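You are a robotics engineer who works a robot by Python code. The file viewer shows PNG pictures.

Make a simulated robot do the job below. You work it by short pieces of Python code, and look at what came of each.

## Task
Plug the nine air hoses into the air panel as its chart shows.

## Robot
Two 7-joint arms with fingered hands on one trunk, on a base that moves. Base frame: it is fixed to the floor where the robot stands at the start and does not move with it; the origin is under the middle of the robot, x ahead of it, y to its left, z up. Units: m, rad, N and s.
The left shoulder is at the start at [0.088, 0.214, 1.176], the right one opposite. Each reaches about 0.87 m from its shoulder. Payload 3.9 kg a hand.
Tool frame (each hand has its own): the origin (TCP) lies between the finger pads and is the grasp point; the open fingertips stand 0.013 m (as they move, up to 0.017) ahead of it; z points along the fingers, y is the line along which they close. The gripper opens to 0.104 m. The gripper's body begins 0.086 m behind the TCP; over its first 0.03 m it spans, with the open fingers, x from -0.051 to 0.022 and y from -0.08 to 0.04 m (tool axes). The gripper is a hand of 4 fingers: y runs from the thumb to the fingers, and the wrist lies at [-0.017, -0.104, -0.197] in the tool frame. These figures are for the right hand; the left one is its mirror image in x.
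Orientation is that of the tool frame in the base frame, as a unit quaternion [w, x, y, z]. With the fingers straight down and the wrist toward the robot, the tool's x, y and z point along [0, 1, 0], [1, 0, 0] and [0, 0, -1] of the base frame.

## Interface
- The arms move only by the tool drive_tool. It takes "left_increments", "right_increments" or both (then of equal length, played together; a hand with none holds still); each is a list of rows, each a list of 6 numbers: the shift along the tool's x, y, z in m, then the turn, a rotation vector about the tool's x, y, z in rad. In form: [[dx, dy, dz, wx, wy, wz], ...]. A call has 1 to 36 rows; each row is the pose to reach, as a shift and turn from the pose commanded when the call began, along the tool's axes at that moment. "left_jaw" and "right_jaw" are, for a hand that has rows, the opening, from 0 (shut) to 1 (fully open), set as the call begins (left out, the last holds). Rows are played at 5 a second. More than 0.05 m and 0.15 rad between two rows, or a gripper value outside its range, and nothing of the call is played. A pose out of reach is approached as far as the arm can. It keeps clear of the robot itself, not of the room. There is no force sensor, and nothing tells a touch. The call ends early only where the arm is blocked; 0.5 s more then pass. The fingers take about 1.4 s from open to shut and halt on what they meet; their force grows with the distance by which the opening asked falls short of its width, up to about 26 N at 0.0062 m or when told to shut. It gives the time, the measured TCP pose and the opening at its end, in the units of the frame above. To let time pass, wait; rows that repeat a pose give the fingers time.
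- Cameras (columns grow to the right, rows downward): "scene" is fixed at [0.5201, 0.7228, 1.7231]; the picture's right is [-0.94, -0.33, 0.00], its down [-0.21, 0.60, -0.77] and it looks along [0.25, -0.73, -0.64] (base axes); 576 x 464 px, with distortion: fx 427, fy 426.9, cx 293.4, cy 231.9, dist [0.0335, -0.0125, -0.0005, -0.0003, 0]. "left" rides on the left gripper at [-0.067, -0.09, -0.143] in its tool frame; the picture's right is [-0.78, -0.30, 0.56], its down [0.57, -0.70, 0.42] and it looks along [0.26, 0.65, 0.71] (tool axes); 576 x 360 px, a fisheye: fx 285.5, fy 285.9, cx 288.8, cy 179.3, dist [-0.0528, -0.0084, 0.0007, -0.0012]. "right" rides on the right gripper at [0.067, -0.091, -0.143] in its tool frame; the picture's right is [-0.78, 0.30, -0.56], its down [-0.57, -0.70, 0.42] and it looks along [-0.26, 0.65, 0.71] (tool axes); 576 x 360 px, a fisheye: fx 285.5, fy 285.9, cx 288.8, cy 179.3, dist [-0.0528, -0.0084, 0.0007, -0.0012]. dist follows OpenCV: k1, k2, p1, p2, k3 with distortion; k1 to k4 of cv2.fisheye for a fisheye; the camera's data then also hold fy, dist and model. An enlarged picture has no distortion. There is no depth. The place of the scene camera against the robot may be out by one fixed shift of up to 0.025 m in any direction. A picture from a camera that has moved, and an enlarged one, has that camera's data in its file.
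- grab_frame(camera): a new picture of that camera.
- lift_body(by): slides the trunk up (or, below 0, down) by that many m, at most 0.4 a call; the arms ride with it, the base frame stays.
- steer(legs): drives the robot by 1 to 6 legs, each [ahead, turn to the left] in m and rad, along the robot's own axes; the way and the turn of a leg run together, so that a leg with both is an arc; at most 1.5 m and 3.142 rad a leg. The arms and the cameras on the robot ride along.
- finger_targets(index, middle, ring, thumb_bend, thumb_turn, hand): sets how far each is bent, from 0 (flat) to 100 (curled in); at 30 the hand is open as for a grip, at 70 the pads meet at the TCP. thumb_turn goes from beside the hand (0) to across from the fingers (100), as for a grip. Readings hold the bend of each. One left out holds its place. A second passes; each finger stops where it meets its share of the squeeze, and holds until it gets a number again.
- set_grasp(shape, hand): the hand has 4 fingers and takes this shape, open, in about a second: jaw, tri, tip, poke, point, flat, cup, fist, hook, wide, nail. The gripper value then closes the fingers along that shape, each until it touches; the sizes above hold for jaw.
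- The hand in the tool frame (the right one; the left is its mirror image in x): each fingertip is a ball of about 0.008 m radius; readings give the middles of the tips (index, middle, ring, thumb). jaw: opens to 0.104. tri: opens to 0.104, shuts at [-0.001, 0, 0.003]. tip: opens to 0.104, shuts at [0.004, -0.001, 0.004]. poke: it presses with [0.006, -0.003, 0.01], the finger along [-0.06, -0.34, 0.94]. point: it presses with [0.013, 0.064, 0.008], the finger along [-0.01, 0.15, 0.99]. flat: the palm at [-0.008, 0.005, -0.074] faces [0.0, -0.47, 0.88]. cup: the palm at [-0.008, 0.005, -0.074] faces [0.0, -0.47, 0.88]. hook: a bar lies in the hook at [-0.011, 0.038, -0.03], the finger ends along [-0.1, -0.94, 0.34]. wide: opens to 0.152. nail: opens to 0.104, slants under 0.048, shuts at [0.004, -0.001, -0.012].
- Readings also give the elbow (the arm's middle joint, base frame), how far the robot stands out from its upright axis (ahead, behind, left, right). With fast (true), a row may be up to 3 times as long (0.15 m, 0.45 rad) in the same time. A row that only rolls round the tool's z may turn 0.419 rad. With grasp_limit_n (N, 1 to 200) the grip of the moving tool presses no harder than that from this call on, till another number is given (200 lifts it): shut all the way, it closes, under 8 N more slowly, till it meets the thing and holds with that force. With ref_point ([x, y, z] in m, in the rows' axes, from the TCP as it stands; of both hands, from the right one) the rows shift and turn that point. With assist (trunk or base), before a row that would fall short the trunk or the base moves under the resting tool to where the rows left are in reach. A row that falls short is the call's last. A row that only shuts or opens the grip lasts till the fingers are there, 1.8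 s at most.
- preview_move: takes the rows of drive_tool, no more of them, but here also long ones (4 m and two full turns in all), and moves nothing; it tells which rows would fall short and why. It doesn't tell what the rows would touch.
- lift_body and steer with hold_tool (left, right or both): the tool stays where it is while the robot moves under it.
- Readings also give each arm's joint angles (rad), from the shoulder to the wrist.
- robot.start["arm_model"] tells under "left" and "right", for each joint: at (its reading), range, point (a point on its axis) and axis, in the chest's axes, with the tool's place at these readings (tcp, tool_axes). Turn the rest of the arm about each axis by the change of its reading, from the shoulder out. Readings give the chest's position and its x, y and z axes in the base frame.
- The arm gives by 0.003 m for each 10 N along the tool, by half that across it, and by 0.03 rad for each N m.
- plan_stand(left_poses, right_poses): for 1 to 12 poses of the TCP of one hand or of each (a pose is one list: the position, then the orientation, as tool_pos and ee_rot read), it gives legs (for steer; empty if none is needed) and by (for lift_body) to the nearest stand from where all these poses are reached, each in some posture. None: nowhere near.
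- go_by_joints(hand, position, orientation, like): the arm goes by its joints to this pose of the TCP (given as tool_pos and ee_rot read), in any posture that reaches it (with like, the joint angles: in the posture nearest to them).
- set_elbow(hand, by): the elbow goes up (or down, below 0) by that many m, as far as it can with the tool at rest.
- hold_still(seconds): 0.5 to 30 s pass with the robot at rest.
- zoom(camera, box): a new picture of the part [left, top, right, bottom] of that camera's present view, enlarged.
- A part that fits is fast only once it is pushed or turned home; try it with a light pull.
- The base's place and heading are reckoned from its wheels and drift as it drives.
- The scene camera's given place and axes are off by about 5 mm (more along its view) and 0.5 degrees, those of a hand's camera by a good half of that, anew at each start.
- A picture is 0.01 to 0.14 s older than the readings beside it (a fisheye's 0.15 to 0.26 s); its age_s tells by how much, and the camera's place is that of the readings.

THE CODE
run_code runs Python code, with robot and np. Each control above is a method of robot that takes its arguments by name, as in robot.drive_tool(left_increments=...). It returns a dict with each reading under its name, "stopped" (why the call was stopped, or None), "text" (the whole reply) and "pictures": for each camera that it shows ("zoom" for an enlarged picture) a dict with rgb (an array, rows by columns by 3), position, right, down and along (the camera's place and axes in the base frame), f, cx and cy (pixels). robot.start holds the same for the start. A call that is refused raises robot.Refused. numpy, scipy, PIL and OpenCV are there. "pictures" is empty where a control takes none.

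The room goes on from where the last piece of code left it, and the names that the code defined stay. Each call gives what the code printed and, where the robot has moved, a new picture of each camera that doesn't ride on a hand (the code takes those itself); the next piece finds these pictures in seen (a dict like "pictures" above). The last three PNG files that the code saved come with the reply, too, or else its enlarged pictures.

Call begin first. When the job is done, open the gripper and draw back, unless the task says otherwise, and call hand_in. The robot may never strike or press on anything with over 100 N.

Request:
begin()

```text
The code runs in /workdir/runs/start0.
t: 0.0
left_tool_pos: [0.4977, 0.3468, 1.4493]
left_ee_rot: [-0.001, 0.707, 0.707, -0.001]
left_gripper_width: 0.1036
left_shape: jaw
left_bend: [30.0, 30.0, 30.0, 30.0, 98.0]
left_fingertips: [[-0.0123, 0.0593, 0.0029], [0.0113, 0.0601, 0.0038], [0.0355, 0.0594, -0.0005], [0.0003, -0.0595, 0.0009]]
left_joint angles: [2.07, 1.333, -0.881, 1.269, 1.562, -2.011, 0.44]
left_elbow: [0.2255, 0.4111, 1.3373]
right_tool_pos: [0.4964, -0.0948, 1.3635]
right_ee_rot: [0.001, 0.707, 0.707, 0.0]
right_gripper_width: 0.1037
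right_shape: jaw
right_bend: [30.0, 30.0, 30.0, 30.0, 98.0]
right_fingertips: [[0.0131, 0.0591, 0.0031], [-0.0112, 0.0598, 0.0043], [-0.036, 0.0593, -0.0003], [-0.0002, -0.0597, 0.0009]]
right_joint angles: [1.951, 0.995, -0.766, 1.333, -1.744, 1.979, -2.414]
right_elbow: [0.3001, -0.3464, 1.3286]
trunk travel left (down, up): [-0.6, 0.34]
robot x, y, heading: [-0.0009, 0.0009, -0.005]
stands out: [0.575, 0.235, 0.482, 0.424]
chest position: [0.0009, -0.0009, 1.1463]
chest axes: [[1.0, 0.0, -0.0002], [0.0, 1.0, -0.0001], [0.0002, 0.0001, 1.0]]
at 0 s; pictures: scene
```

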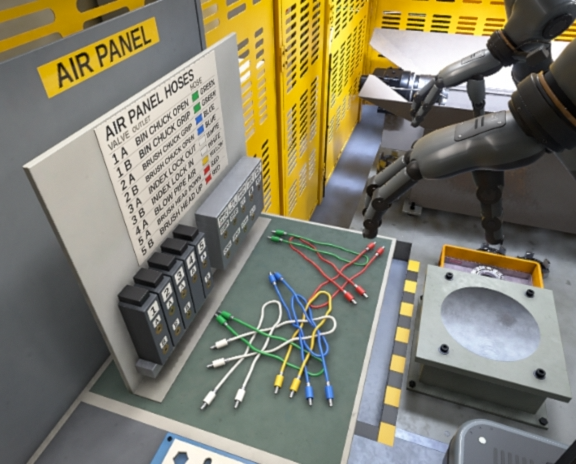

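```python
import numpy as np, cv2
from PIL import Image
print({k:(v if k not in('pictures',) else None) for k,v in robot.start.items() if k!='text'})
p=robot.start['pictures']['scene']
print({k:v for k,v in p.items() if k!='rgb'})
def save(name,rgb): Image.fromarray(np.asarray(rgb).astype(np.uint8)).save(name)
z=robot.zoom(camera='scene',box=[90,55,240,275]);save('a.png',z['pictures']['zoom']['rgb']);print(z['text'])
z=robot.zoom(camera='scene',box=[110,150,290,380]);save('b.png',z['pictures']['zoom']['rgb'])
z=robot.zoom(camera='scene',box=[190,215,400,425]);save('c.png',z['pictures']['zoom']['rgb'])
```

```text
{'stopped': None, 't': 0.0, 'left_tool_pos': [0.4977, 0.3468, 1.4493], 'left_ee_rot': [-0.001, 0.707, 0.707, -0.001], 'left_gripper_width': 0.1036, 'left_shape': 'jaw', 'left_bend': [30.0, 30.0, 30.0, 30.0, 98.0], 'left_fingertips': [[-0.0123, 0.0593, 0.0029], [0.0113, 0.0601, 0.0038], [0.0355, 0.0594, -0.0005], [0.0003, -0.0595, 0.0009]], 'left_joint angles': [2.07, 1.333, -0.881, 1.269, 1.562, -2.011, 0.44], 'left_elbow': [0.2255, 0.4111, 1.3373], 'right_tool_pos': [0.4964, -0.0948, 1.3635], 'right_ee_rot': [0.001, 0.707, 0.707, 0.0], 'right_gripper_width': 0.1037, 'right_shape': 'jaw', 'right_bend': [30.0, 30.0, 30.0, 30.0, 98.0], 'right_fingertips': [[0.0131, 0.0591, 0.0031], [-0.0112, 0.0598, 0.0043], [-0.036, 0.0593, -0.0003], [-0.0002, -0.0597, 0.0009]], 'right_joint angles': [1.951, 0.995, -0.766, 1.333, -1.744, 1.979, -2.414], 'right_elbow': [0.3001, -0.3464, 1.3286], 'trunk travel left (down, up)': [-0.6, 0.34], 'robot x, y, heading': [-0.0009, 0.0009, -0.005], 'stands out': [0.575, 0.235, 0.482, 0.424], 'chest position': [0.0009, -0.0009, 1.1463], 'chest axes': [[1.0, 0.0, -0.0002], [0.0, 1.0, -0.0001], [0.0002, 0.0001, 1.0]], 'pictures': None, 'arm_model':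 {'left': {'at': [2.06996, 1.33361, -0.88104, 1.26903, 1.56259, -2.0101, 0.43912], 'range': [[-1.15192, 2.96706], [-0.40143, 2.56563], [-2.56563, 2.56563], [0.03491, 2.51327], [-2.86234, 2.86234], [-2.00713, 2.00713], [-3.00197, 3.00197]], 'point': [[0.0698, 0.1535, 0.0001], [0.0878, 0.214, 0.0291], [0.1268, 0.2789, 0.0715], [0.226, 0.4115, 0.1917], [0.2797, 0.3964, 0.29], [0.3929, 0.3629, 0.4988], [0.426, 0.3629, 0.4548]], 'axis': [[0.0001, -0.9553, -0.2956], [-0.4788, -0.2595, 0.8387], [-0.4492, -0.7484, -0.488], [0.8494, -0.1882, -0.4931], [-0.3982, 0.3848, -0.8327], [-0.3395, -0.9051, -0.2559], [-0.6019, 0.0, 0.7986]], 'slides': [False, False, False, False, False, False, False], 'tcp': [0.4974, 0.3461, 0.3022], 'tool_axes': [[0.0, 1.0, 0.0], [1.0, 0.0, 0.0001], [0.0001, 0.0, -1.0]]}, 'right': {'at': [1.95163, 0.99449, -0.76603, 1.33273, -1.74411, 1.97973, -2.41466], 'range': [[-1.15192, 2.96706], [-0.40143, 2.56563], [-2.56563, 2.56563], [0.03491, 2.51327], [-2.86234, 2.86234], [-2.00713, 2.00713], [-3.00197, 3.00197]], 'point': [[0.0698, -0.1536, 0.0001], [0.0889, -0.2148, 0.027], [0.1507, -0.2605, 0.0671], [0.2994, -0.3447, 0.1797], [0.3526, -0.2988, 0.2682], [0.3913, -0.1115, 0.4129], [0.4244, -0.1114, 0.3689]], 'axis': [[-0.0001, -0.9554, 0.2955], [0.3719, -0.2743, -0.8868], [0.7133, -0.527, 0.4621], [-0.686, -0.3896, 0.6145], [0.308, 0.6097, 0.7303], [-0.5311, 0.7471, -0.3997], [0.6018, 0.0005, -0.7987]], 'slides': [False, False, False, False, False, False, False], 'tcp': [0.4958, -0.0946, 0.2163], 'tool_axes': [[-0.0004, 1.0, 0.0003], [1.0, 0.0004, 0.0], [0.0, 0.0003, -1.0]]}}}
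{'position': array([0.5201, 0.7228, 1.7231]), 'right': array([-0.944 , -0.3299,  0.    ]), 'down': array([-0.2103,  0.6019, -0.7704]), 'along': array([ 0.2542, -0.7273, -0.6375]), 'f': 427.0, 'cx': 293.4, 'cy': 231.9, 'fy': 426.9, 'dist': array([ 0.0335, -0.0125, -0.0005, -0.0003,  0.    ]), 'model': 'radial', 'age_s': 0.022}
2.11 times; it has an f, cx and cy of its own
at 0 s; pictures: a.png, b.png, c.png
```

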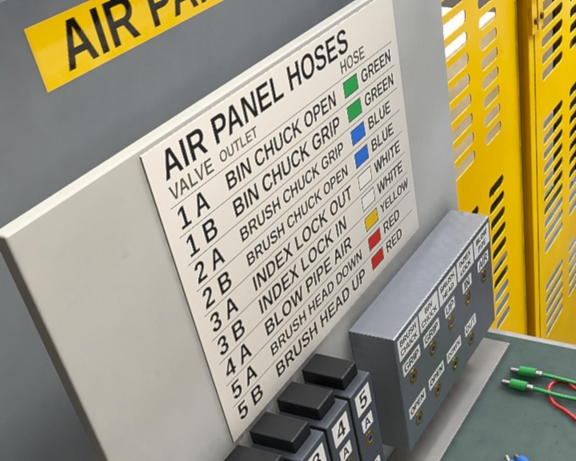

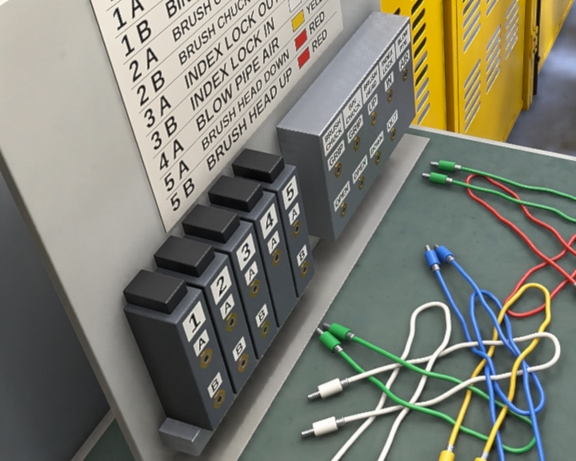

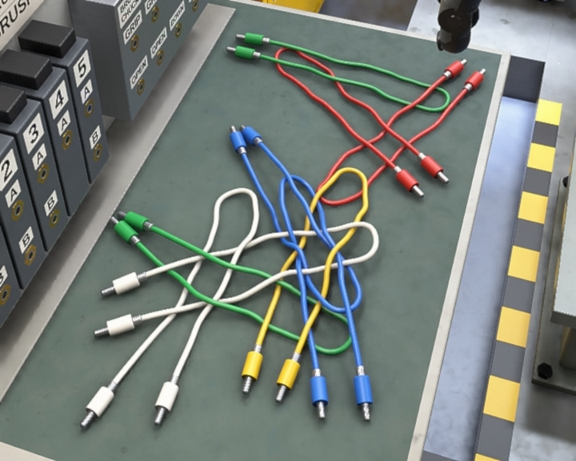

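```python
for c in ['left','right']:
    r=robot.grab_frame(camera=c);p=r['pictures'][c];save(c+'.png',p['rgb']);print({k:v for k,v in p.items() if k!='rgb'})
import time
```

```text
{'position': array([0.4075, 0.2795, 1.5907]), 'right': array([-0.2964, -0.7755, -0.5574]), 'down': array([-0.7001,  0.5735, -0.4254]), 'along': array([ 0.6495,  0.2641, -0.7129]), 'f': 285.5, 'cx': 288.8, 'cy': 179.3, 'fy': 285.9, 'dist': array([-0.0528, -0.0084,  0.0007, -0.0012]), 'model': 'fisheye', 'age_s': 0.239}
{'position': array([ 0.4063, -0.0277,  1.5064]), 'right': array([ 0.2968, -0.7761,  0.5563]), 'down': array([-0.7014, -0.5725, -0.4246]), 'along': array([ 0.6481, -0.2641, -0.7143]), 'f': 285.5, 'cx': 288.8, 'cy': 179.3, 'fy': 285.9, 'dist': array([-0.0528, -0.0084,  0.0007, -0.0012]), 'model': 'fisheye', 'age_s': 0.232}
at 0 s; pictures: left.png, right.png
```

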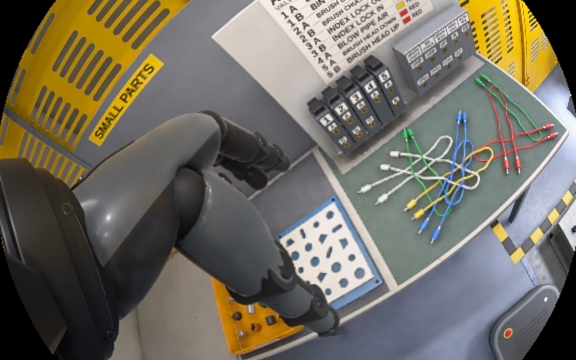

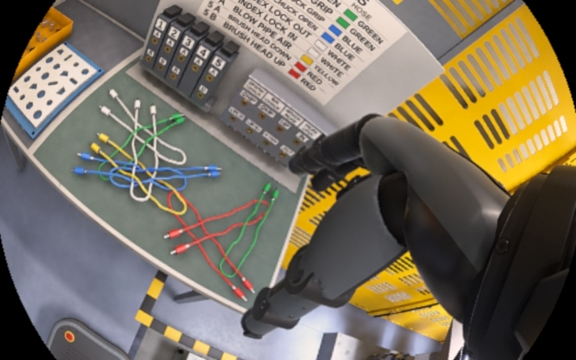

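```python
src = r'''
import numpy as np, cv2, time, pickle, os
from PIL import Image
from scipy.spatial.transform import Rotation as Rot
np.set_printoptions(precision=4,suppress=True,linewidth=160)
def save(name,rgb): Image.fromarray(np.asarray(rgb).astype(np.uint8)).save(name)
def camR(p): 
    M=np.array([p['right'],p['down'],p['along']],float).T
    u,s,vt=np.linalg.svd(M); return u@vt
def Kof(p): return np.array([[p['f'],0,p['cx']],[0,p.get('fy',p['f']),p['cy']],[0,0,1.]])
def ray(p,uv):
    uv=np.array(uv,float).reshape(-1,1,2); K=Kof(p); m=p.get('model')
    if m=='fisheye':
        xd=(uv[:,0,0]-K[0,2])/K[0,0]; yd=(uv[:,0,1]-K[1,2])/K[1,1]; rd=np.hypot(xd,yd)+1e-12
        k=p['dist']; th=rd.copy()
        for _ in range(15):
            t2=th*th
            th=th-(th*(1+k[0]*t2+k[1]*t2**2+k[2]*t2**3+k[3]*t2**4)-rd)/(1+3*k[0]*t2+5*k[1]*t2**2+7*k[2]*t2**3+9*k[3]*t2**4)
        d=np.c_[np.sin(th)*xd/rd,np.sin(th)*yd/rd,np.cos(th)]
    elif m=='radial':
        n=cv2.undistortPoints(uv,K,np.array(p['dist'],float))[:,0]; d=np.c_[n,np.ones(len(n))]
    else:
        d=np.c_[(uv[:,0,0]-K[0,2])/K[0,0],(uv[:,0,1]-K[1,2])/K[1,1],np.ones(len(uv))]
    d=d@camR(p).T; d/=np.linalg.norm(d,axis=1)[:,None]
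    return d[0] if len(d)==1 else d
def proj(p,X):
    X=np.array(X,float).reshape(-1,3); c=(X-p['position'])@camR(p); K=Kof(p); m=p.get('model')
    if m=='fisheye':
        r=np.hypot(c[:,0],c[:,1])+1e-12; th=np.arctan2(r,c[:,2]);k=p['dist'];t2=th*th
        td=th*(1+k[0]*t2+k[1]*t2**2+k[2]*t2**3+k[3]*t2**4)
        o=np.c_[K[0,0]*td*c[:,0]/r+K[0,2],K[1,1]*td*c[:,1]/r+K[1,2]]
    elif m=='radial':
        o=cv2.projectPoints(c,np.zeros(3),np.zeros(3),K,np.array(p['dist'],float))[0][:,0]
    else:
        o=np.c_[K[0,0]*c[:,0]/c[:,2]+K[0,2],K[1,1]*c[:,1]/c[:,2]+K[1,2]]
    return o[0] if len(o)==1 else o
def onplane(p,uv,val,ax=2):
    d=np.atleast_2d(ray(p,uv)); t=(val-p['position'][ax])/d[:,ax]; o=p['position']+d*t[:,None]
    return o[0] if len(o)==1 else o
def tri(obs):
    A=np.zeros((3,3));b=np.zeros(3)
    for p,uv in obs:
        d=ray(p,uv);M=np.eye(3)-np.outer(d,d);A+=M;b+=M@p['position']
    X=np.linalg.solve(A,b)
    return X,[float(np.linalg.norm(np.cross(ray(p,uv),X-p['position']))) for p,uv in obs]
def q2R(q): return Rot.from_quat([q[1],q[2],q[3],q[0]]).as_matrix()
def R2q(R):
    q=Rot.from_matrix(R).as_quat(); return [float(q[3]),float(q[0]),float(q[1]),float(q[2])]
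def Rv(v): return Rot.from_rotvec(np.array(v,float)).as_matrix()
def rv(R): return Rot.from_matrix(R).as_rotvec()
def unit(v): v=np.array(v,float); return v/np.linalg.norm(v)
'''
open('/workdir/lib0.py','w').write(src);exec(src)
def grab(c): 
    r=robot.grab_frame(camera=c); return r['pictures'][c]
def zoom(c,box):
    r=robot.zoom(camera=c,box=[int(b) for b in box]); return r['pictures']['zoom']
PL=grab('left');PR=grab('right');PS=grab('scene')
z1=zoom('right',[130,0,250,120]);save('a.png',z1['rgb'])
z2=zoom('right',[210,60,340,190]);save('b.png',z2['rgb'])
z3=zoom('left',[385,0,485,100]);save('c.png',z3['rgb'])
print({k:v for k,v in z1.items() if k!='rgb'},z1['rgb'].shape)
print(robot.grab_frame(camera='left').keys())
```

```text
{'position': array([ 0.4063, -0.0277,  1.5064]), 'right': array([ 0.2968, -0.7761,  0.5563]), 'down': array([-0.7014, -0.5725, -0.4246]), 'along': array([ 0.6481, -0.2641, -0.7143]), 'f': 835.3, 'cx': 680.2, 'cy': 753.3, 'age_s': 0.232} (576, 576, 3)
dict_keys(['stopped', 'text', 'taken', 'pictures'])
at 0 s; pictures: a.png, b.png, c.png
```

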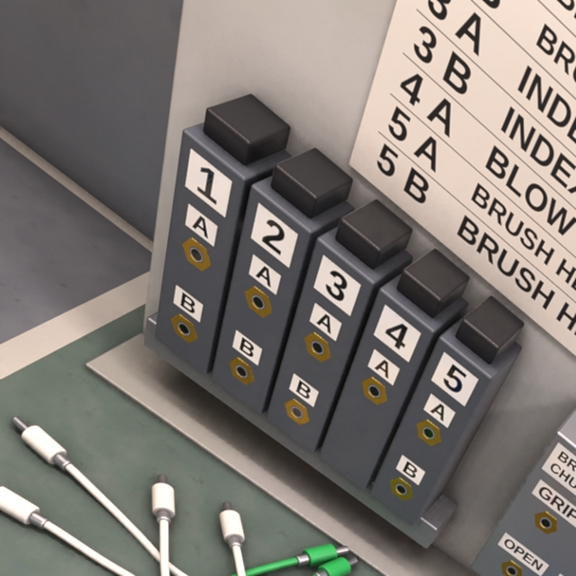

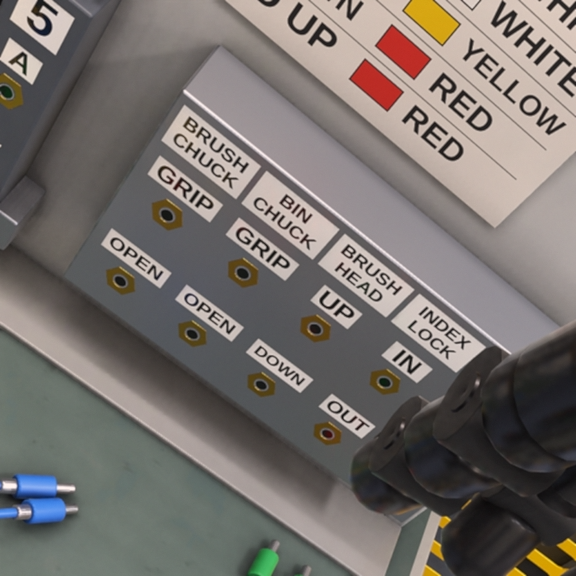

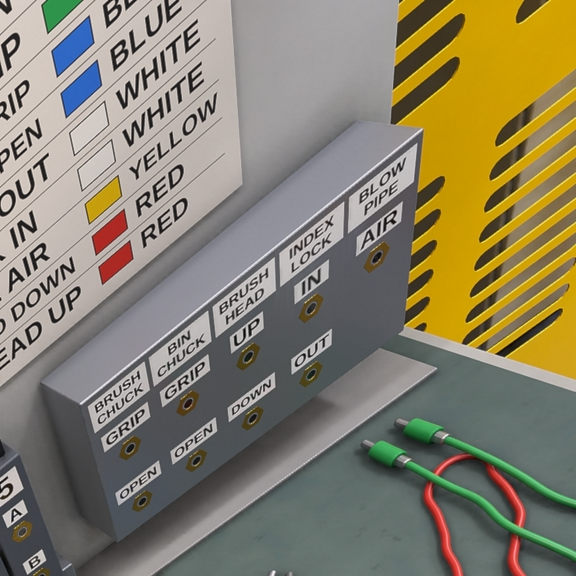

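```python
z4=zoom('left',[315,40,415,160]);save('a.png',z4['rgb'])
z5=zoom('right',[60,75,230,230]);save('b.png',z5['rgb'])
z6=zoom('scene',[95,60,230,270]);z6=zoom('right',[220,0,380,110]);save('c.png',z6['rgb'])
```

```text
at 0 s; pictures: a.png, b.png, c.png
```

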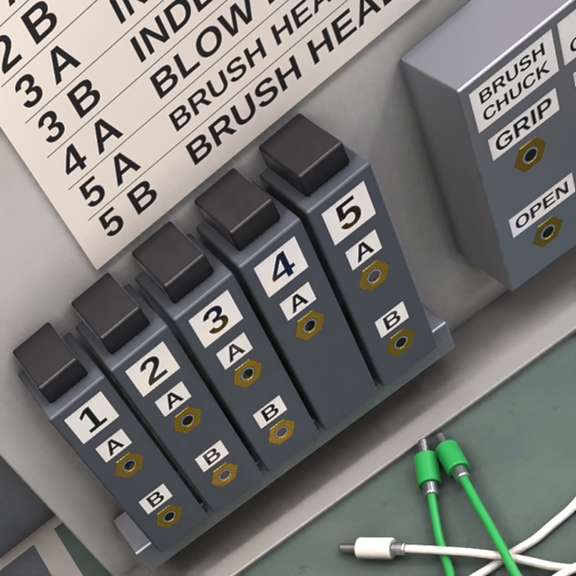

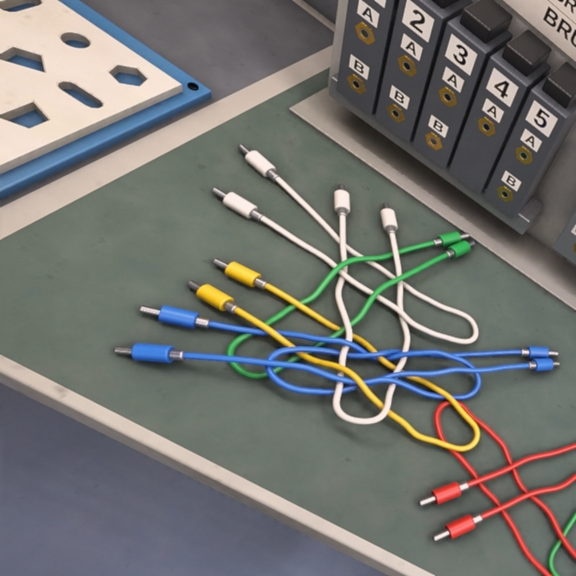

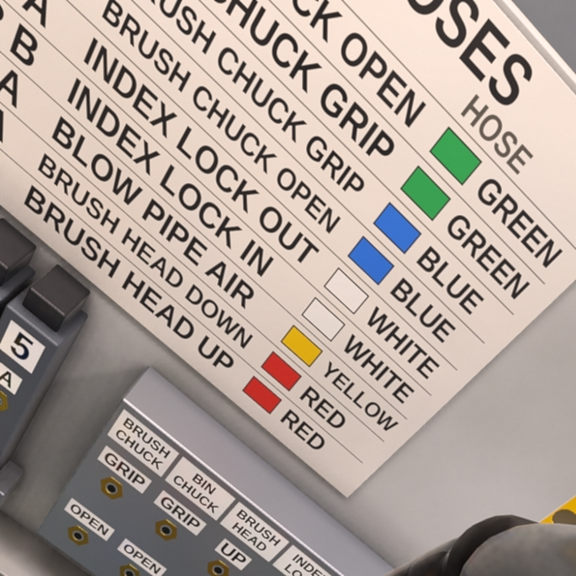

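```python
A={'1A':((197,255),(129,465)),'1B':((184,329),(169,517)),'2A':((258,301),(187,421)),'2B':((242,370),(224,475)),'3A':((317,347),(248,373)),'3B':((297,411),(281,432)),'4A':((374,391),(310,325)),'5A':((429,433),(374,275)),'5B':((402,489),(401,342))}
for k,(a,b) in A.items(): print(k,*tri([(z1,a),(z4,b)]))
B={'c1t':((167,215),(130,447)),'c1b':((121,280),(142,501)),'c2t':((243,273),(188,403)),'c2b':((193,334),(196,460)),'c3t':((315,328),(248,356)),'c3b':((261,384),(253,418)),'c4t':((385,382),(311,307)),'c4b':((328,434),(312,373))}
for k,(a,b) in B.items(): print(k,*tri([(z2,a),(z3,b)]))
print('green plug',tri([(z5,(451,239)),(z4,(427,465))]),tri([(z5,(460,248)),(z4,(453,457))]),tri([(z5,(389,219)),(z4,(375,548))]))
z7=zoom('left',[350,110,510,260]);save('a.png',z7['rgb'])
z8=zoom('left',[440,60,570,190]);save('b.png',z8['rgb'])
z9=zoom('right',[150,170,290,310]);save('c.png',z9['rgb'])
```

```text
1A [0.9754 0.3072 1.0083] [0.00019380477686956366, 0.00019380477686984005]
1B [0.976  0.3081 0.9355] [0.00032501473149720606, 0.0003250147314970186]
2A [0.9755 0.2568 1.0091] [0.0006900652248618759, 0.0006900652248619868]
2B [0.9768 0.257  0.9369] [0.0007212112779189176, 0.0007212112779187382]
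3A [0.9755 0.2052 1.01  ] [0.00021245558147358468, 0.00021245558147377404]
3B [0.9778 0.2061 0.9368] [0.0005699991825879397, 0.0005699991825879146]
4A [0.9777 0.1544 1.0088] [0.0002346610892138477, 0.00023466108921372294]
5A [0.9802 0.1033 1.0076] [0.00029357709058454757, 0.0002935770905847761]
5B [0.9814 0.1034 0.9349] [0.0006099139979523333, 0.0006099139979525168]
c1t [ 0.983  -0.0138  1.0074] [0.00018788466266688665, 0.00018788466266664864]
c1b [ 0.9841 -0.0137  0.9347] [0.0007776774283140546, 0.0007776774283139835]
c2t [ 0.985  -0.0732  1.0063] [0.0007143463566756744, 0.00071434635667557]
c2b [ 0.9871 -0.0739  0.9327] [0.0005096775489523605, 0.0005096775489522701]
c3t [ 0.9865 -0.1322  1.0064] [0.000625976776357066, 0.0006259767763570118]
c3b [ 0.9863 -0.1322  0.9344] [0.0008377699971684213, 0.0008377699971683088]
c4t [ 0.9896 -0.1928  1.0046] [0.0006283334079039321, 0.0006283334079041482]
c4b [ 0.9893 -0.1932  0.9327] [0.0005503283710731531, 0.0005503283710730359]
green plug (array([0.9433, 0.1316, 0.8425]), [0.0007840612961436623, 0.0007840612961435278]) (array([0.9352, 0.1147, 0.8458]), [0.0006997544540562894, 0.000699754454056]) (array([0.9069, 0.1997, 0.8452]), [0.00043666834192119944, 0.0004366683419211208])
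at 0 s; pictures: a.png, b.png, c.png
```

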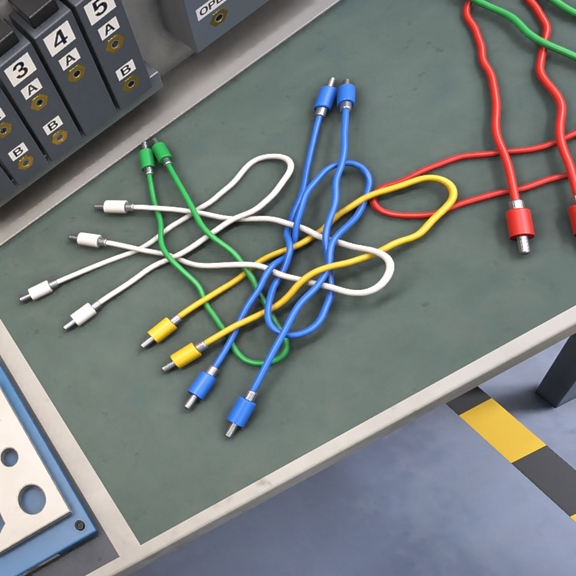

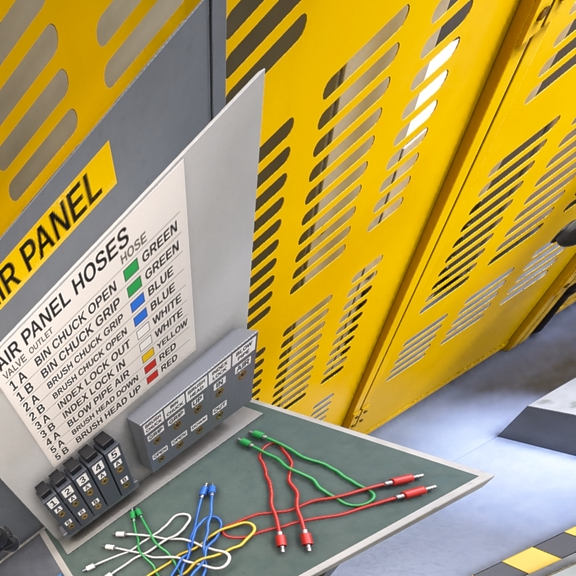

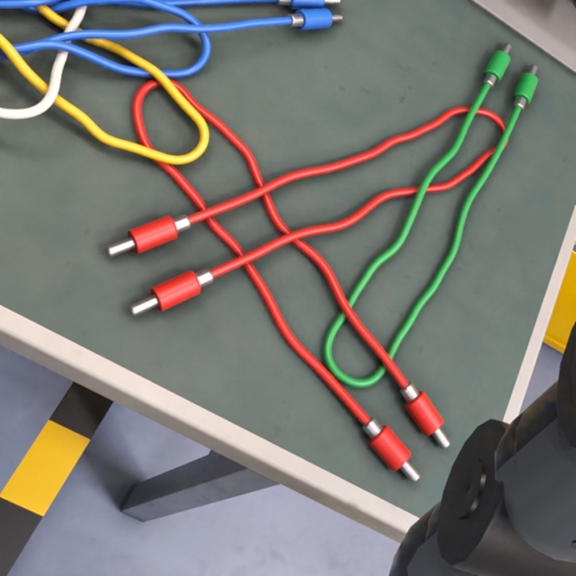

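```python
zt=0.836
for n,uv in dict(far_right_corner=(397,240),back_right=(262,212),front_near=(347,462),baseplate_r=(270,219),baseplate_l=(150,403)).items(): print(n,onplane(PS,uv,zt))
print('left cam table edge',onplane(z7,[(60,576),(576,312),(140,545)],zt))
print('right cam edge',onplane(z9,[(0,335),(400,545)],zt))
# plug dims red
for pts in ([(109,252),(133,243),(176,227),(190,222)],[(133,311),(156,300),(199,282),(213,276)]):
    X=onplane(z9,pts,zt+0.008);print(X,np.linalg.norm(np.diff(X,axis=0),axis=1))
print(robot.start['text'][:200])
import inspect
print([m for m in dir(robot) if not m.startswith('_')])
src=r'''
AM=robot.start['arm_model']
def fk_chest(h,q,full=False):
    m=AM[h];R=np.eye(3);t=np.zeros(3);pts=[];axs=[]
    for i in range(7):
        a=np.array(m['axis'][i]);a=a/np.linalg.norm(a);p=np.array(m['point'][i])
        pts.append(R@p+t);axs.append(R@a)
        Ri=Rv(a*(q[i]-m['at'][i]))
        t=R@(p-Ri@p)+t;R=R@Ri
    P=R@np.array(m['tcp'])+t;T=R@np.array(m['tool_axes']).T
    return (P,T,np.array(pts),np.array(axs)) if full else (P,T)
'''
exec(src)
for h in ['left','right']:
    P,T,pts,axs=fk_chest(h,robot.start[h+'_joint angles'],True);print(P,T)
    print('points in tool',(pts-P)@T, 'axes',axs@T)
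    P,T,pts,axs=fk_chest(h,np.zeros(7),True);print(P,T,pts,axs)
```

```text
far_right_corner [ 0.5494 -0.3596  0.836 ]
back_right [ 1.0116 -0.3551  0.836 ]
front_near [0.5405 0.3453 0.836 ]
baseplate_r [ 0.971  -0.3277  0.836 ]
baseplate_l [0.9759 0.3676 0.836 ]
left cam table edge [[ 0.5663  0.4833  0.836 ]
 [ 0.562  -0.0261  0.836 ]
 [ 0.5575  0.3936  0.836 ]]
right cam edge [[ 0.5502 -0.0162  0.836 ]
 [ 0.5502 -0.3044  0.836 ]]
[[ 0.6197 -0.0391  0.844 ]
 [ 0.632  -0.048   0.844 ]
 [ 0.6552 -0.0649  0.844 ]
 [ 0.6629 -0.0707  0.844 ]] [0.0153 0.0287 0.0097]
[[ 0.5956 -0.0721  0.844 ]
 [ 0.6082 -0.0803  0.844 ]
 [ 0.6314 -0.0973  0.844 ]
 [ 0.6394 -0.103   0.844 ]] [0.015  0.0288 0.0098]
t: 0.0
left_tool_pos: [0.4977, 0.3468, 1.4493]
left_ee_rot: [-0.001, 0.707, 0.707, -0.001]
left_gripper_width: 0.1036
left_shape: jaw
left_bend: [30.0, 30.0, 30.0, 30.0, 98.0]
left_fingertips: [[-0.01
['Refused', 'start']
[0.4974 0.346  0.3022] [[-0.0009  1.     -0.0006]
 [ 1.      0.0009  0.0003]
 [ 0.0003 -0.0006 -1.    ]]
points in tool [[-0.1922 -0.4276  0.3023]
 [-0.1317 -0.4095  0.2733]
 [-0.0668 -0.3705  0.2308]
 [ 0.0656 -0.2711  0.1106]
 [ 0.0505 -0.2175  0.0123]
 [ 0.0168 -0.1045 -0.1966]
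 [ 0.0168 -0.0714 -0.1526]] axes [[-0.9554 -0.0006  0.2954]
 [-0.2588 -0.4796 -0.8385]
 [-0.7477 -0.45    0.4882]
 [-0.1894  0.8494  0.4927]
 [ 0.3854 -0.3972  0.8329]
 [-0.9047 -0.3402  0.2564]
 [-0.     -0.6018 -0.7986]]
[ 0.0351  0.2677 -0.8499] [[-0.0002  0.7987 -0.6017]
 [ 1.      0.0002 -0.    ]
 [ 0.0001 -0.6017 -0.7987]] [[ 0.0698  0.1535  0.0001]
 [ 0.0698  0.223   0.0001]
 [ 0.0699  0.2229 -0.0867]
 [ 0.0996  0.2229 -0.2891]
 [ 0.0699  0.2229 -0.3982]
 [ 0.0699  0.2845 -0.63  ]
 [ 0.0699  0.2845 -0.685 ]] [[ 0.0001 -0.9553 -0.2956]
 [ 1.      0.0001  0.0002]
 [-0.0002 -0.0001  1.    ]
 [ 0.0001 -1.     -0.0002]
 [-0.0001 -0.0001  1.    ]
 [ 0.0002 -1.     -0.0001]
 [-0.0001 -0.0001  1.    ]]
[ 0.496  -0.0947  0.2162] [[ 0.0002  1.      0.0001]
 [ 1.     -0.0002  0.0011]
 [ 0.0011  0.0001 -1.    ]]
points in tool [[-0.0592 -0.4262  0.2159]
 [-0.1204 -0.4071  0.189 ]
 [-0.1661 -0.3453  0.1489]
 [-0.2502 -0.1966  0.0363]
 [-0.2042 -0.1433 -0.0521]
 [-0.0168 -0.1045 -0.1966]
 [-0.0167 -0.0714 -0.1526]] axes [[-0.955   0.0001 -0.2966]
 [-0.2753  0.3713  0.8868]
 [-0.5268  0.7133 -0.4622]
 [-0.3887 -0.6858 -0.6153]
 [ 0.6105  0.3085 -0.7295]
 [ 0.7468 -0.5312  0.4002]
 [ 0.      0.6018  0.7987]]
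[ 0.0351 -0.2679 -0.8498] [[ 0.0003  0.7988 -0.6016]
 [ 1.     -0.0001  0.0003]
 [ 0.0002 -0.6016 -0.7988]] [[ 0.0698 -0.1536  0.0001]
 [ 0.0698 -0.2231  0.0001]
 [ 0.0698 -0.2231 -0.0866]
 [ 0.0997 -0.2231 -0.2891]
 [ 0.0699 -0.2231 -0.3981]
 [ 0.0699 -0.2846 -0.6299]
 [ 0.0699 -0.2847 -0.685 ]] [[-0.0001 -0.9553  0.2955]
 [-1.      0.     -0.0003]
 [ 0.0002  0.0001 -1.    ]
 [-0.0001 -1.     -0.0001]
 [ 0.0002  0.0001 -1.    ]
 [-0.0002 -1.     -0.0002]
 [ 0.0002  0.0002 -1.    ]]
at 0 s; pictures: none, as the robot has not moved
```

```python
src=r'''
AM=robot.start['arm_model']
ST=dict(robot.start)
def upd(r):
    for k,v in r.items():
        if k not in('pictures','text'): ST[k]=v
    if r.get('stopped'): print('STOPPED:',r['stopped'])
    return r
def grab(c): 
    p=robot.grab_frame(camera=c)['pictures'][c]; return p
def zoom(c,box):
    return robot.zoom(camera=c,box=[int(round(b)) for b in box])['pictures']['zoom']
def pose(h): return np.array(ST[h+'_tool_pos'],float),q2R(ST[h+'_ee_rot'])
def joints(h): return np.array(ST[h+'_joint angles'],float)
def chest(): return np.array(ST['chest position'],float),np.array(ST['chest axes'],float).T
def fk_chest(h,q,full=False):
    m=AM[h];R=np.eye(3);t=np.zeros(3);pts=[];axs=[]
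    for i in range(7):
        a=np.array(m['axis'][i]);a=a/np.linalg.norm(a);p=np.array(m['point'][i])
        pts.append(R@p+t);axs.append(R@a)
        th=q[i]-m['at'][i];K=np.array([[0,-a[2],a[1]],[a[2],0,-a[0]],[-a[1],a[0],0]])
        Ri=np.eye(3)+np.sin(th)*K+(1-np.cos(th))*K@K
        t=R@(p-Ri@p)+t;R=R@Ri
    P=R@np.array(m['tcp'])+t;T=R@np.array(m['tool_axes']).T
    return (P,T,np.array(pts),np.array(axs)) if full else (P,T)
def fk(h,q,ch=None):
    c,C=ch or chest();P,T,pts,axs=fk_chest(h,q,True)
    return c+C@P,C@T,c+pts@C.T,axs@C.T
def lims(h): r=np.array(AM[h]['range']);return r[:,0],r[:,1]
def ik(h,P,R,q0,ch=None,it=60,marg=0.03,center=0.0):
    lo,hi=lims(h);q=np.clip(np.array(q0,float),lo+marg,hi-marg)
    for k in range(it):
        p,T,pts,axs=fk(h,q,ch)
        e=np.r_[P-p,0.3*rv(R@T.T)]
        J=np.vstack([np.cross(axs,p-pts).T,0.3*axs.T])
        if np.linalg.norm(e)<2e-4 and (center==0 or k>it//2): return q,np.linalg.norm(e)
        free=np.ones(7,bool)
        for _ in range(3):
            Jf=J*free; Ji=Jf.T@np.linalg.inv(Jf@Jf.T+1e-4*np.eye(6)); dq=Ji@e
            if center and k<it-10:
                s=(q-(lo+hi)/2)/((hi-lo)/2); dq+=(np.diag(free*1.)-Ji@Jf)@(-center*s**5)
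            bad=((q<=lo+marg+1e-9)&(dq<0))|((q>=hi-marg-1e-9)&(dq>0))
            if not (bad&free).any(): break
            free&=~bad
        m=np.abs(dq).max()
        if m>0.4: dq*=0.4/m
        q=np.clip(q+dq,lo+marg,hi-marg)
    p,T,_,_=fk(h,q,ch)
    return q,np.linalg.norm(np.r_[P-p,0.3*rv(R@T.T)])
def margin(h,q): lo,hi=lims(h);return float(np.minimum(q-lo,hi-q).min())
'''
open('/workdir/lib1.py','w').write(src);exec(src)
print('leg foot',onplane(z9,(135,515),0.0),onplane(z7,(560,400),0.0))
for zb in (0.2,0.3,0.4): print('base front',zb,onplane(PL,[(490,330),(540,287),(505,300)],zb), onplane(PS,(458,425),zb))
for sh in ['tri','tip','nail']:
    r=upd(robot.set_grasp(shape=sh,hand='right'));print(sh,r['right_bend'],r['right_fingertips'],r['right_gripper_width'])
    for j in (0.4,0.17):
        r=upd(robot.drive_tool(right_increments=[[0]*6],right_jaw=j));print(j,r['right_bend'],r['right_fingertips'],r['right_gripper_width'],r['t'])
    p=grab('right');save(sh+'.png',p['rgb'])
print(r['text'])
```

```text
leg foot [ 0.6145 -0.2787  0.    ] [ 0.6242 -0.2353  0.    ]
base front 0.2 [[ 0.2154  0.1896  0.2   ]
 [ 0.217  -0.128   0.2   ]
 [ 0.2985  0.063   0.2   ]] [ 0.2091 -0.1814  0.2   ]
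base front 0.3 [[ 0.2292  0.1961  0.3   ]
 [ 0.2307 -0.0987  0.3   ]
 [ 0.3063  0.0786  0.3   ]] [ 0.2295 -0.122   0.3   ]
base front 0.4 [[ 0.243   0.2025  0.4   ]
 [ 0.2444 -0.0694  0.4   ]
 [ 0.3142  0.0941  0.4   ]] [ 0.2499 -0.0627  0.4   ]
tri [30.0, 30.0, 93.0, 30.0, 98.0] [[0.0131, 0.0591, 0.0031], [-0.0112, 0.0598, 0.0043], [-0.0304, -0.0074, -0.0509], [-0.0002, -0.0597, 0.0009]] 0.104
0.4 [54.0, 55.0, 95.0, 53.0, 100.0] [[0.0093, 0.0282, 0.0038], [-0.0107, 0.0283, 0.0037], [-0.0301, -0.0074, -0.0542], [0.0002, -0.0289, 0.003]] 0.042 2.8
0.17 [64.0, 64.0, 95.0, 63.0, 100.0] [[0.0083, 0.0157, 0.0045], [-0.0118, 0.0159, 0.004], [-0.0297, -0.0069, -0.0547], [0.0004, -0.016, 0.0022]] 0.0165 4.2
tip [33.0, 91.0, 95.0, 35.0, 98.0] [[0.013, 0.0531, 0.0053], [-0.0112, -0.0044, -0.0411], [-0.0297, -0.0069, -0.0547], [-0.0004, -0.0586, 0.002]] 0.0941
0.4 [54.0, 93.0, 95.0, 54.0, 100.0] [[0.0092, 0.0283, 0.0045], [-0.0109, -0.0046, -0.0447], [-0.0297, -0.0069, -0.0547], [-0.0003, -0.0296, 0.0027]] 0.0414 7.0
0.17 [65.0, 93.0, 95.0, 63.0, 100.0] [[0.0082, 0.0152, 0.0035], [-0.0117, -0.0044, -0.0457], [-0.0297, -0.0069, -0.0547], [-0.0003, -0.0159, 0.0013]] 0.019 8.5
nail [32.0, 93.0, 95.0, 37.0, 98.0] [[0.0122, 0.056, 0.0025], [-0.0117, -0.0044, -0.0457], [-0.0297, -0.0069, -0.0547], [-0.0011, -0.0594, 0.0007]] 0.0912
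0.4 [64.0, 93.0, 95.0, 42.0, 100.0] [[0.0113, 0.0277, -0.0121], [-0.0117, -0.0044, -0.0457], [-0.0297, -0.0069, -0.0547], [0.0008, -0.0302, -0.0129]] 0.0421 10.9
0.17 [73.0, 93.0, 95.0, 50.0, 100.0] [[0.0087, 0.0148, -0.0121], [-0.0109, -0.0025, -0.0458], [-0.0297, -0.0069, -0.0547], [0.0007, -0.0171, -0.0129]] 0.0167 12.5
t: 12.5
left_tool_pos: [0.4977, 0.3468, 1.4493]
left_ee_rot: [-0.001, 0.707, 0.707, -0.001]
left_gripper_width: 0.1036
left_shape: jaw
left_bend: [30.0, 30.0, 30.0, 30.0, 98.0]
left_fingertips: [[-0.0123, 0.0593, 0.0029], [0.0113, 0.0601, 0.0038], [0.0355, 0.0594, -0.0005], [0.0003, -0.0595, 0.0009]]
left_joint angles: [2.07, 1.333, -0.881, 1.269, 1.562, -2.011, 0.44]
left_elbow: [0.2255, 0.4111, 1.3373]
right_tool_pos: [0.4963, -0.0948, 1.3635]
right_ee_rot: [0.001, 0.707, 0.707, 0.0]
right_gripper_width: 0.0167
right_shape: nail
right_bend: [73.0, 93.0, 95.0, 50.0, 100.0]
right_fingertips: [[0.0087, 0.0148, -0.0121], [-0.0109, -0.0025, -0.0458], [-0.0297, -0.0069, -0.0547], [0.0007, -0.0171, -0.0129]]
right_joint angles: [1.951, 0.995, -0.766, 1.333, -1.744, 1.979, -2.414]
right_elbow: [0.3001, -0.3464, 1.3286]
right joints allow a turn about the tool's z of: [1.396, -0.524]
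trunk travel left (down, up): [-0.6, 0.34]
robot x, y, heading: [-0.0009, 0.0009, -0.005]
stands out: [0.575, 0.235, 0.482, 0.424]
chest position: [0.0009, -0.0009, 1.1463]
chest axes: [[1.0, 0.0, -0.0002], [0.0, 1.0, -0.0001], [0.0002, 0.0001, 1.0]]
at 13 s; pictures: scene, tri.png, tip.png, nail.png
```

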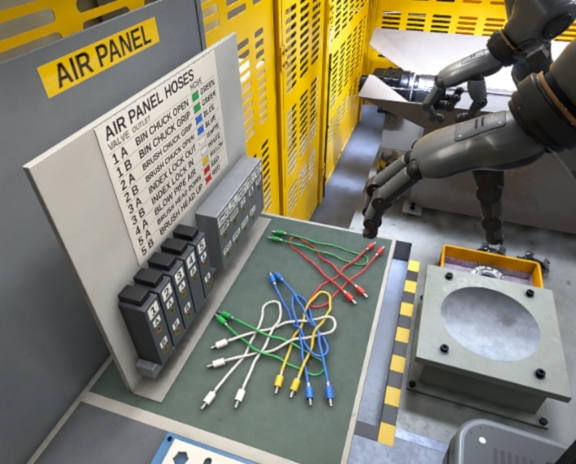

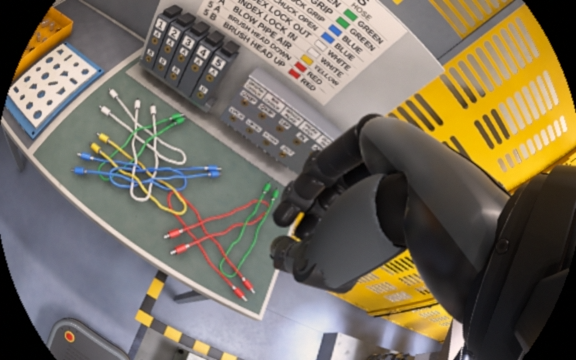

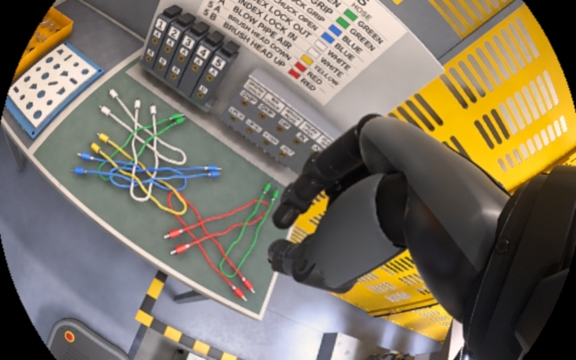

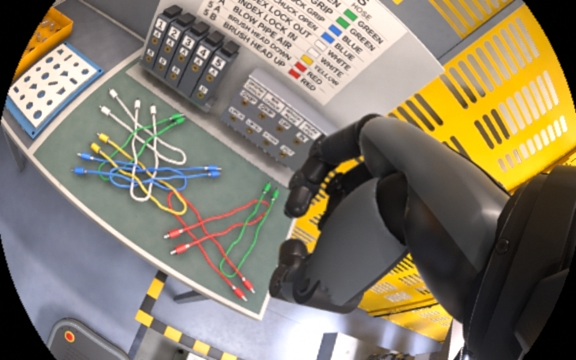

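```python
src=r'''
CMD={h:pose(h) for h in('left','right')}
def sync(h=None):
    for k in ([h] if h else ['left','right']): CMD[k]=pose(k)
def interp(P0,R0,P1,R1,step=0.04,rstep=0.12,nmin=1):
    w=rv(R0.T@R1);n=max(nmin,int(np.ceil(np.linalg.norm(P1-P0)/step-1e-9)),int(np.ceil(np.linalg.norm(w)/rstep-1e-9)))
    return [(P0+(P1-P0)*k/n,R0@Rv(w*k/n)) for k in range(1,n+1)]
def torows(P0,R0,path): return [[float(v) for v in np.r_[R0.T@(P-P0),rv(R0.T@R)]] for P,R in path]
def play(h,path,jaw=None,verbose=True,**kw):
    i=0;r=None
    while i<len(path):
        P0,R0=CMD[h];ch=[]
        for P,R in path[i:i+36]:
            if np.linalg.norm(rv(R0.T@R))>2.8: break
            ch.append((P,R))
        a={h+'_increments':torows(P0,R0,ch)}
        if jaw is not None and i==0: a[h+'_jaw']=float(jaw)
        a.update(kw);r=upd(robot.drive_tool(**a));i+=len(ch)
        CMD[h]=ch[-1];p,T=pose(h)
        e=np.linalg.norm(p-ch[-1][0]);er=np.linalg.norm(rv(T.T@ch[-1][1]))
        if r.get('stopped') or e>0.008 or er>0.08:
            print('!! short',h,round(e,4),round(er,3),r['text'][:400] if not r.get('stopped') else '');sync(h);return False
    return True
def move(h,P=None,R=None,step=0.04,rstep=0.12,jaw=None,nmin=1,**kw):
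    P0,R0=CMD[h];P=P0 if P is None else np.array(P,float);R=R0 if R is None else R
    return play(h,interp(P0,R0,P,R,step,rstep,nmin),jaw,**kw)
def preview(h,wps):
    P0,R0=CMD[h]
    r=robot.preview_move(**{h+'_increments':torows(P0,R0,wps)});return r
def setjaw(h,j,n=1,**kw):
    a={h+'_increments':[[0]*6]*n,h+'_jaw':float(j)};a.update(kw);return upd(robot.drive_tool(**a))
def gobj(h,P,R,like=None):
    a=dict(hand=h,position=[float(v) for v in P],orientation=R2q(R))
    if like is not None:a['like']=[float(v) for v in like]
    r=upd(robot.go_by_joints(**a));sync(h);return r
def zoomat(c,X,half=0.05,p=None):
    p=p or grab(c);uv=proj(p,X);d=np.linalg.norm(np.array(X)-p['position']);s=max(p['f']*half/d,8)
    W,H=p['rgb'].shape[1],p['rgb'].shape[0]
    s=min(s,H/2-1);u=np.clip(uv[0],s,W-s);v=np.clip(uv[1],s,H-s)
    return zoom(c,[u-s,v-s,u+s,v+s])
def mark(p,Xs,col=(255,0,255),r=3,img=None):
    im=np.ascontiguousarray(p['rgb']).copy() if img is None else img
    for uv in np.atleast_2d(proj(p,Xs)):
        if np.all(np.abs(uv)<5000): cv2.circle(im,(int(round(uv[0]*16)),int(round(uv[1]*16))),int(r*16),col,1,cv2.LINE_AA,4)
    return im
'''
open('/workdir/lib2.py','w').write(src);exec(src)
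upd(robot.set_grasp(shape='tip',hand='right'));upd(robot.set_grasp(shape='tip',hand='left'))
setjaw('right',0.18);setjaw('left',0.18)
Pr,Rr=pose('right');Pl,Rl=pose('left')
pl=grab('left');pr=grab('right');ps=grab('scene')
za=zoomat('scene',Pl+[0,0,0.05],0.13);save('a.png',mark(za,Pl+np.array(ST['left_fingertips'])@Rl.T))
zb=zoomat('scene',Pr+[0,0,0.05],0.13);save('b.png',mark(zb,Pr+np.array(ST['right_fingertips'])@Rr.T))
zc=zoomat('right',Pr,0.045);save('c.png',mark(zc,Pr+np.array(ST['right_fingertips'])@Rr.T))
print(preview('right',[(Pr+[0,0.1,-0.1],Rr)]))
```

```text
{'stopped': None, 'text': 'every row is in reach\nright fingertips at the last pose, as now bent (base frame): [[0.512, 0.014, 1.26], [0.493, -0.005, 1.31], [0.489, -0.024, 1.318], [0.478, 0.006, 1.261]]', 'every row is in reach': '', 'right fingertips at the last pose, as now bent (base frame)': [[0.512, 0.014, 1.26], [0.493, -0.005, 1.31], [0.489, -0.024, 1.318], [0.478, 0.006, 1.261]], 'pictures': {}}
at 19 s; pictures: scene, a.png, b.png, c.png
```

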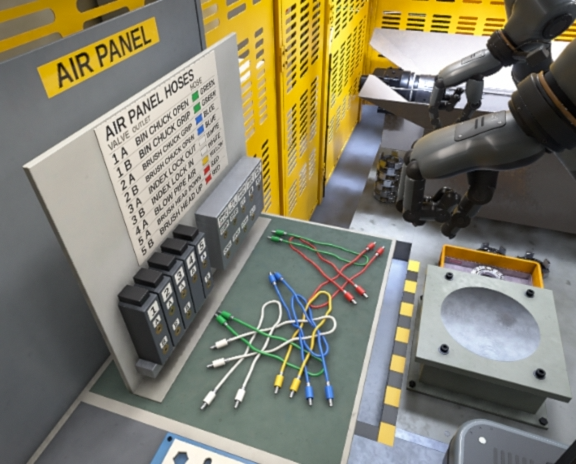

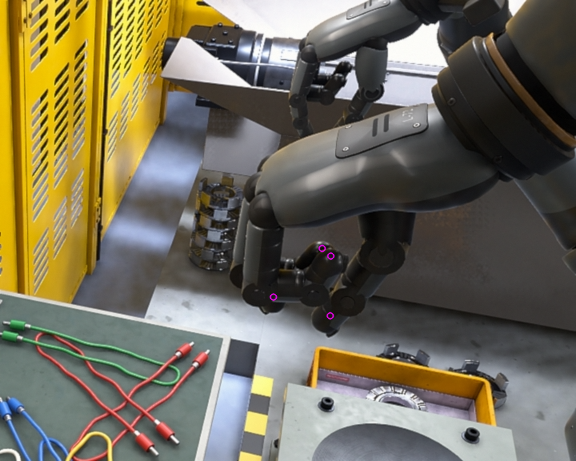

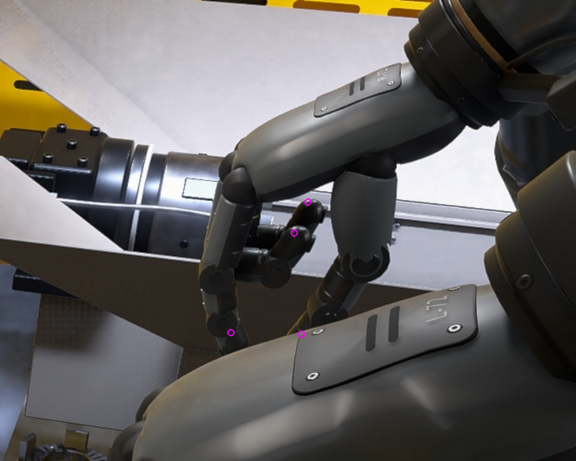

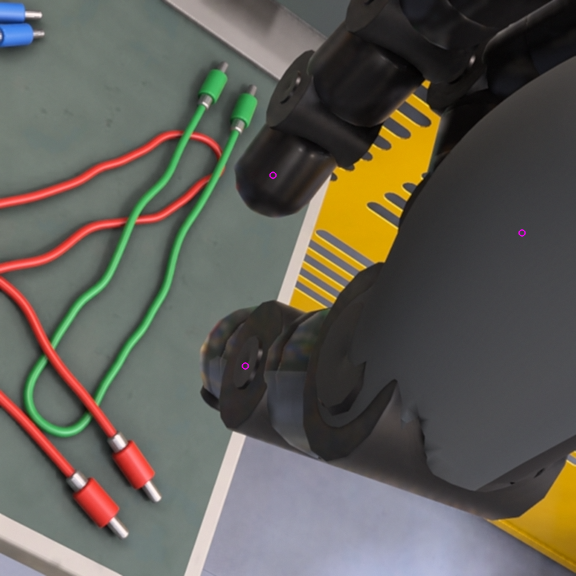

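```python
for tt,tb,ix in [(100,63,65),(92,63,65),(85,63,65),(78,63,65),(85,55,57),(85,68,68),(88,59,61)]:
    r=upd(robot.finger_targets(index=ix,middle=100,ring=100,thumb_bend=tb,thumb_turn=tt,hand='right'))
    print(tt,tb,ix,r['right_bend'],r['right_fingertips'],r['right_gripper_width'],r['right_shape'])
Pr,Rr=pose('right')
zc=zoomat('right',Pr,0.045);save('c.png',mark(zc,Pr+np.array(ST['right_fingertips'])@Rr.T))
```

```text
100 63 65 [65.0, 100.0, 100.0, 63.0, 100.0] [[0.0084, 0.0141, 0.0031], [-0.0108, -0.0082, -0.0559], [-0.0301, -0.0099, -0.0621], [0.0001, -0.0187, 0.0027]] 0.018 fingers
92 63 65 [65.0, 100.0, 100.0, 63.0, 94.0] [[0.0084, 0.0141, 0.0031], [-0.0108, -0.0082, -0.0559], [-0.0301, -0.0099, -0.0621], [0.0097, -0.0196, 0.003]] 0.0185 fingers
85 63 65 [65.0, 100.0, 100.0, 64.0, 87.0] [[0.0084, 0.0141, 0.0031], [-0.0108, -0.0082, -0.0559], [-0.0301, -0.0099, -0.0621], [0.019, -0.0197, 0.0031]] 0.0213 fingers
78 63 65 [65.0, 100.0, 100.0, 63.0, 80.0] [[0.0084, 0.0141, 0.0031], [-0.0108, -0.0082, -0.0559], [-0.0301, -0.0099, -0.0621], [0.029, -0.0198, 0.0008]] 0.0253 fingers
85 55 57 [56.0, 100.0, 100.0, 55.0, 85.0] [[0.0093, 0.026, 0.0035], [-0.0108, -0.0082, -0.0559], [-0.0301, -0.0099, -0.0621], [0.0211, -0.03, 0.0021]] 0.0425 fingers
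85 68 68 [68.0, 100.0, 100.0, 68.0, 88.0] [[0.0076, 0.01, 0.0043], [-0.0108, -0.0082, -0.0559], [-0.0301, -0.0099, -0.0621], [0.0191, -0.0127, 0.0028]] 0.0114 fingers
88 59 61 [61.0, 100.0, 100.0, 60.0, 89.0] [[0.0073, 0.0194, 0.0044], [-0.0108, -0.0082, -0.0559], [-0.0301, -0.0099, -0.0621], [0.0161, -0.0254, 0.0029]] 0.0293 fingers
at 25 s; pictures: scene, c.png
```

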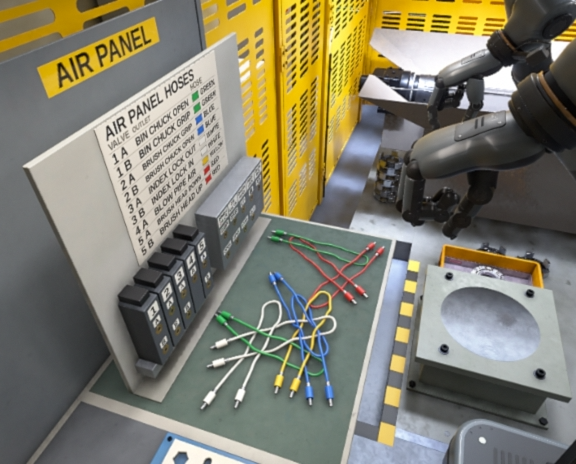

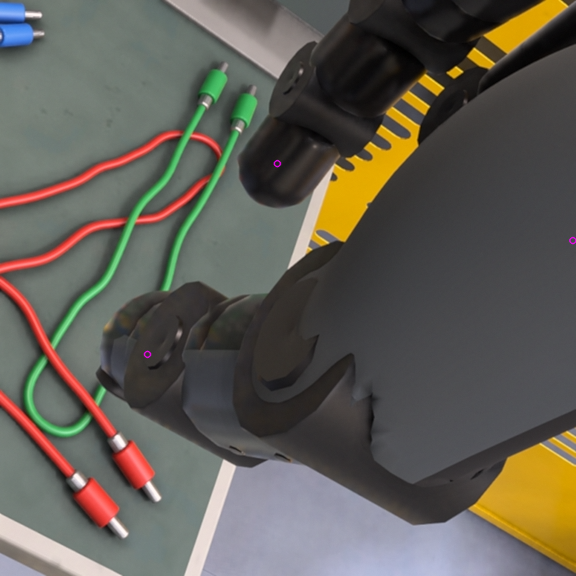

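```python
src=r'''
Z=np.array([0,0,1.])
def gframe(h,a=35):
    s=1 if h=='right' else -1;a=np.radians(a)
    u=np.array([s*np.cos(a),0,np.sin(a)]);up=np.array([s*np.sin(a),0,-np.cos(a)])
    return np.array([s*0.008,-0.001,0.003]),u,up
def toolpose(h,C,d,roll=0,a=35):
    g,u,up=gframe(h,a);d=unit(d);U=unit(Z-d*(d@Z));s=1 if h=='right' else -1
    U=Rv(d*np.radians(roll)*s)@U
    R=np.array([d,U,np.cross(d,U)]).T@np.array([u,up,np.cross(u,up)])
    return np.array(C)-R@g,R
def dirv(yaw): y=np.radians(yaw);return np.array([np.cos(y),np.sin(y),0])
rng=np.random.default_rng(0)
def iks(h,P,R,ch=None,n=12,seeds=()):
    lo,hi=lims(h);out=[]
    for q0 in list(seeds)+[rng.uniform(lo*0.8+hi*0.2,lo*0.2+hi*0.8) for _ in range(n)]:
        q,e=ik(h,P,R,q0,ch,it=40,center=0.3)
        if e<1e-3: out.append(q)
    return out
'''
open('/workdir/lib3.py','w').write(src);exec(src)
t0=time.time()
for bx in (0.2,0.27):
  for dz in (0.0,0.15):
    ch=(np.array([bx,0,1.146+dz]),np.eye(3))
    print('stand',bx,dz)
    for nm,C in (('1B',(0.96,0.307,0.935)),('5A',(0.965,0.10,1.008)),('c1b',(0.97,-0.014,0.935)),('c5t',(0.975,-0.25,1.005))):
        s=''
        for roll in (0,30,60,90):
            P,R=toolpose('right',C,dirv(1.6),roll);o=iks('right',P,R,ch,5,[joints('right')])
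            s+=' r%d:%s'%(roll,'%.2f'%max(margin('right',q) for q in o) if o else '--')
        print('  ',nm,s)
print(time.time()-t0)
```

```text
stand 0.2 0.0
   1B  r0:-- r30:-- r60:-- r90:--
   5A  r0:-- r30:0.12 r60:0.71 r90:0.89
   c1b  r0:0.28 r30:0.75 r60:0.92 r90:0.91
   c5t  r0:0.64 r30:0.85 r60:0.89 r90:0.84
stand 0.2 0.15
   1B  r0:-- r30:-- r60:-- r90:--
   5A  r0:-- r30:0.13 r60:0.56 r90:0.65
   c1b  r0:-- r30:0.45 r60:0.63 r90:0.53
   c5t  r0:0.69 r30:0.92 r60:0.81 r90:0.88
stand 0.27 0.0
   1B  r0:-- r30:-- r60:-- r90:0.45
   5A  r0:0.27 r30:0.61 r60:0.91 r90:1.03
   c1b  r0:0.47 r30:0.78 r60:1.01 r90:1.18
   c5t  r0:0.53 r30:0.73 r60:0.94 r90:1.20
stand 0.27 0.15
   1B  r0:-- r30:-- r60:-- r90:--
   5A  r0:-- r30:0.58 r60:0.86 r90:0.89
   c1b  r0:0.46 r30:0.84 r60:1.07 r90:1.03
   c5t  r0:0.61 r30:0.96 r60:1.16 r90:1.08
14.931485176086426
at 25 s; pictures: none, as the robot has not moved
```

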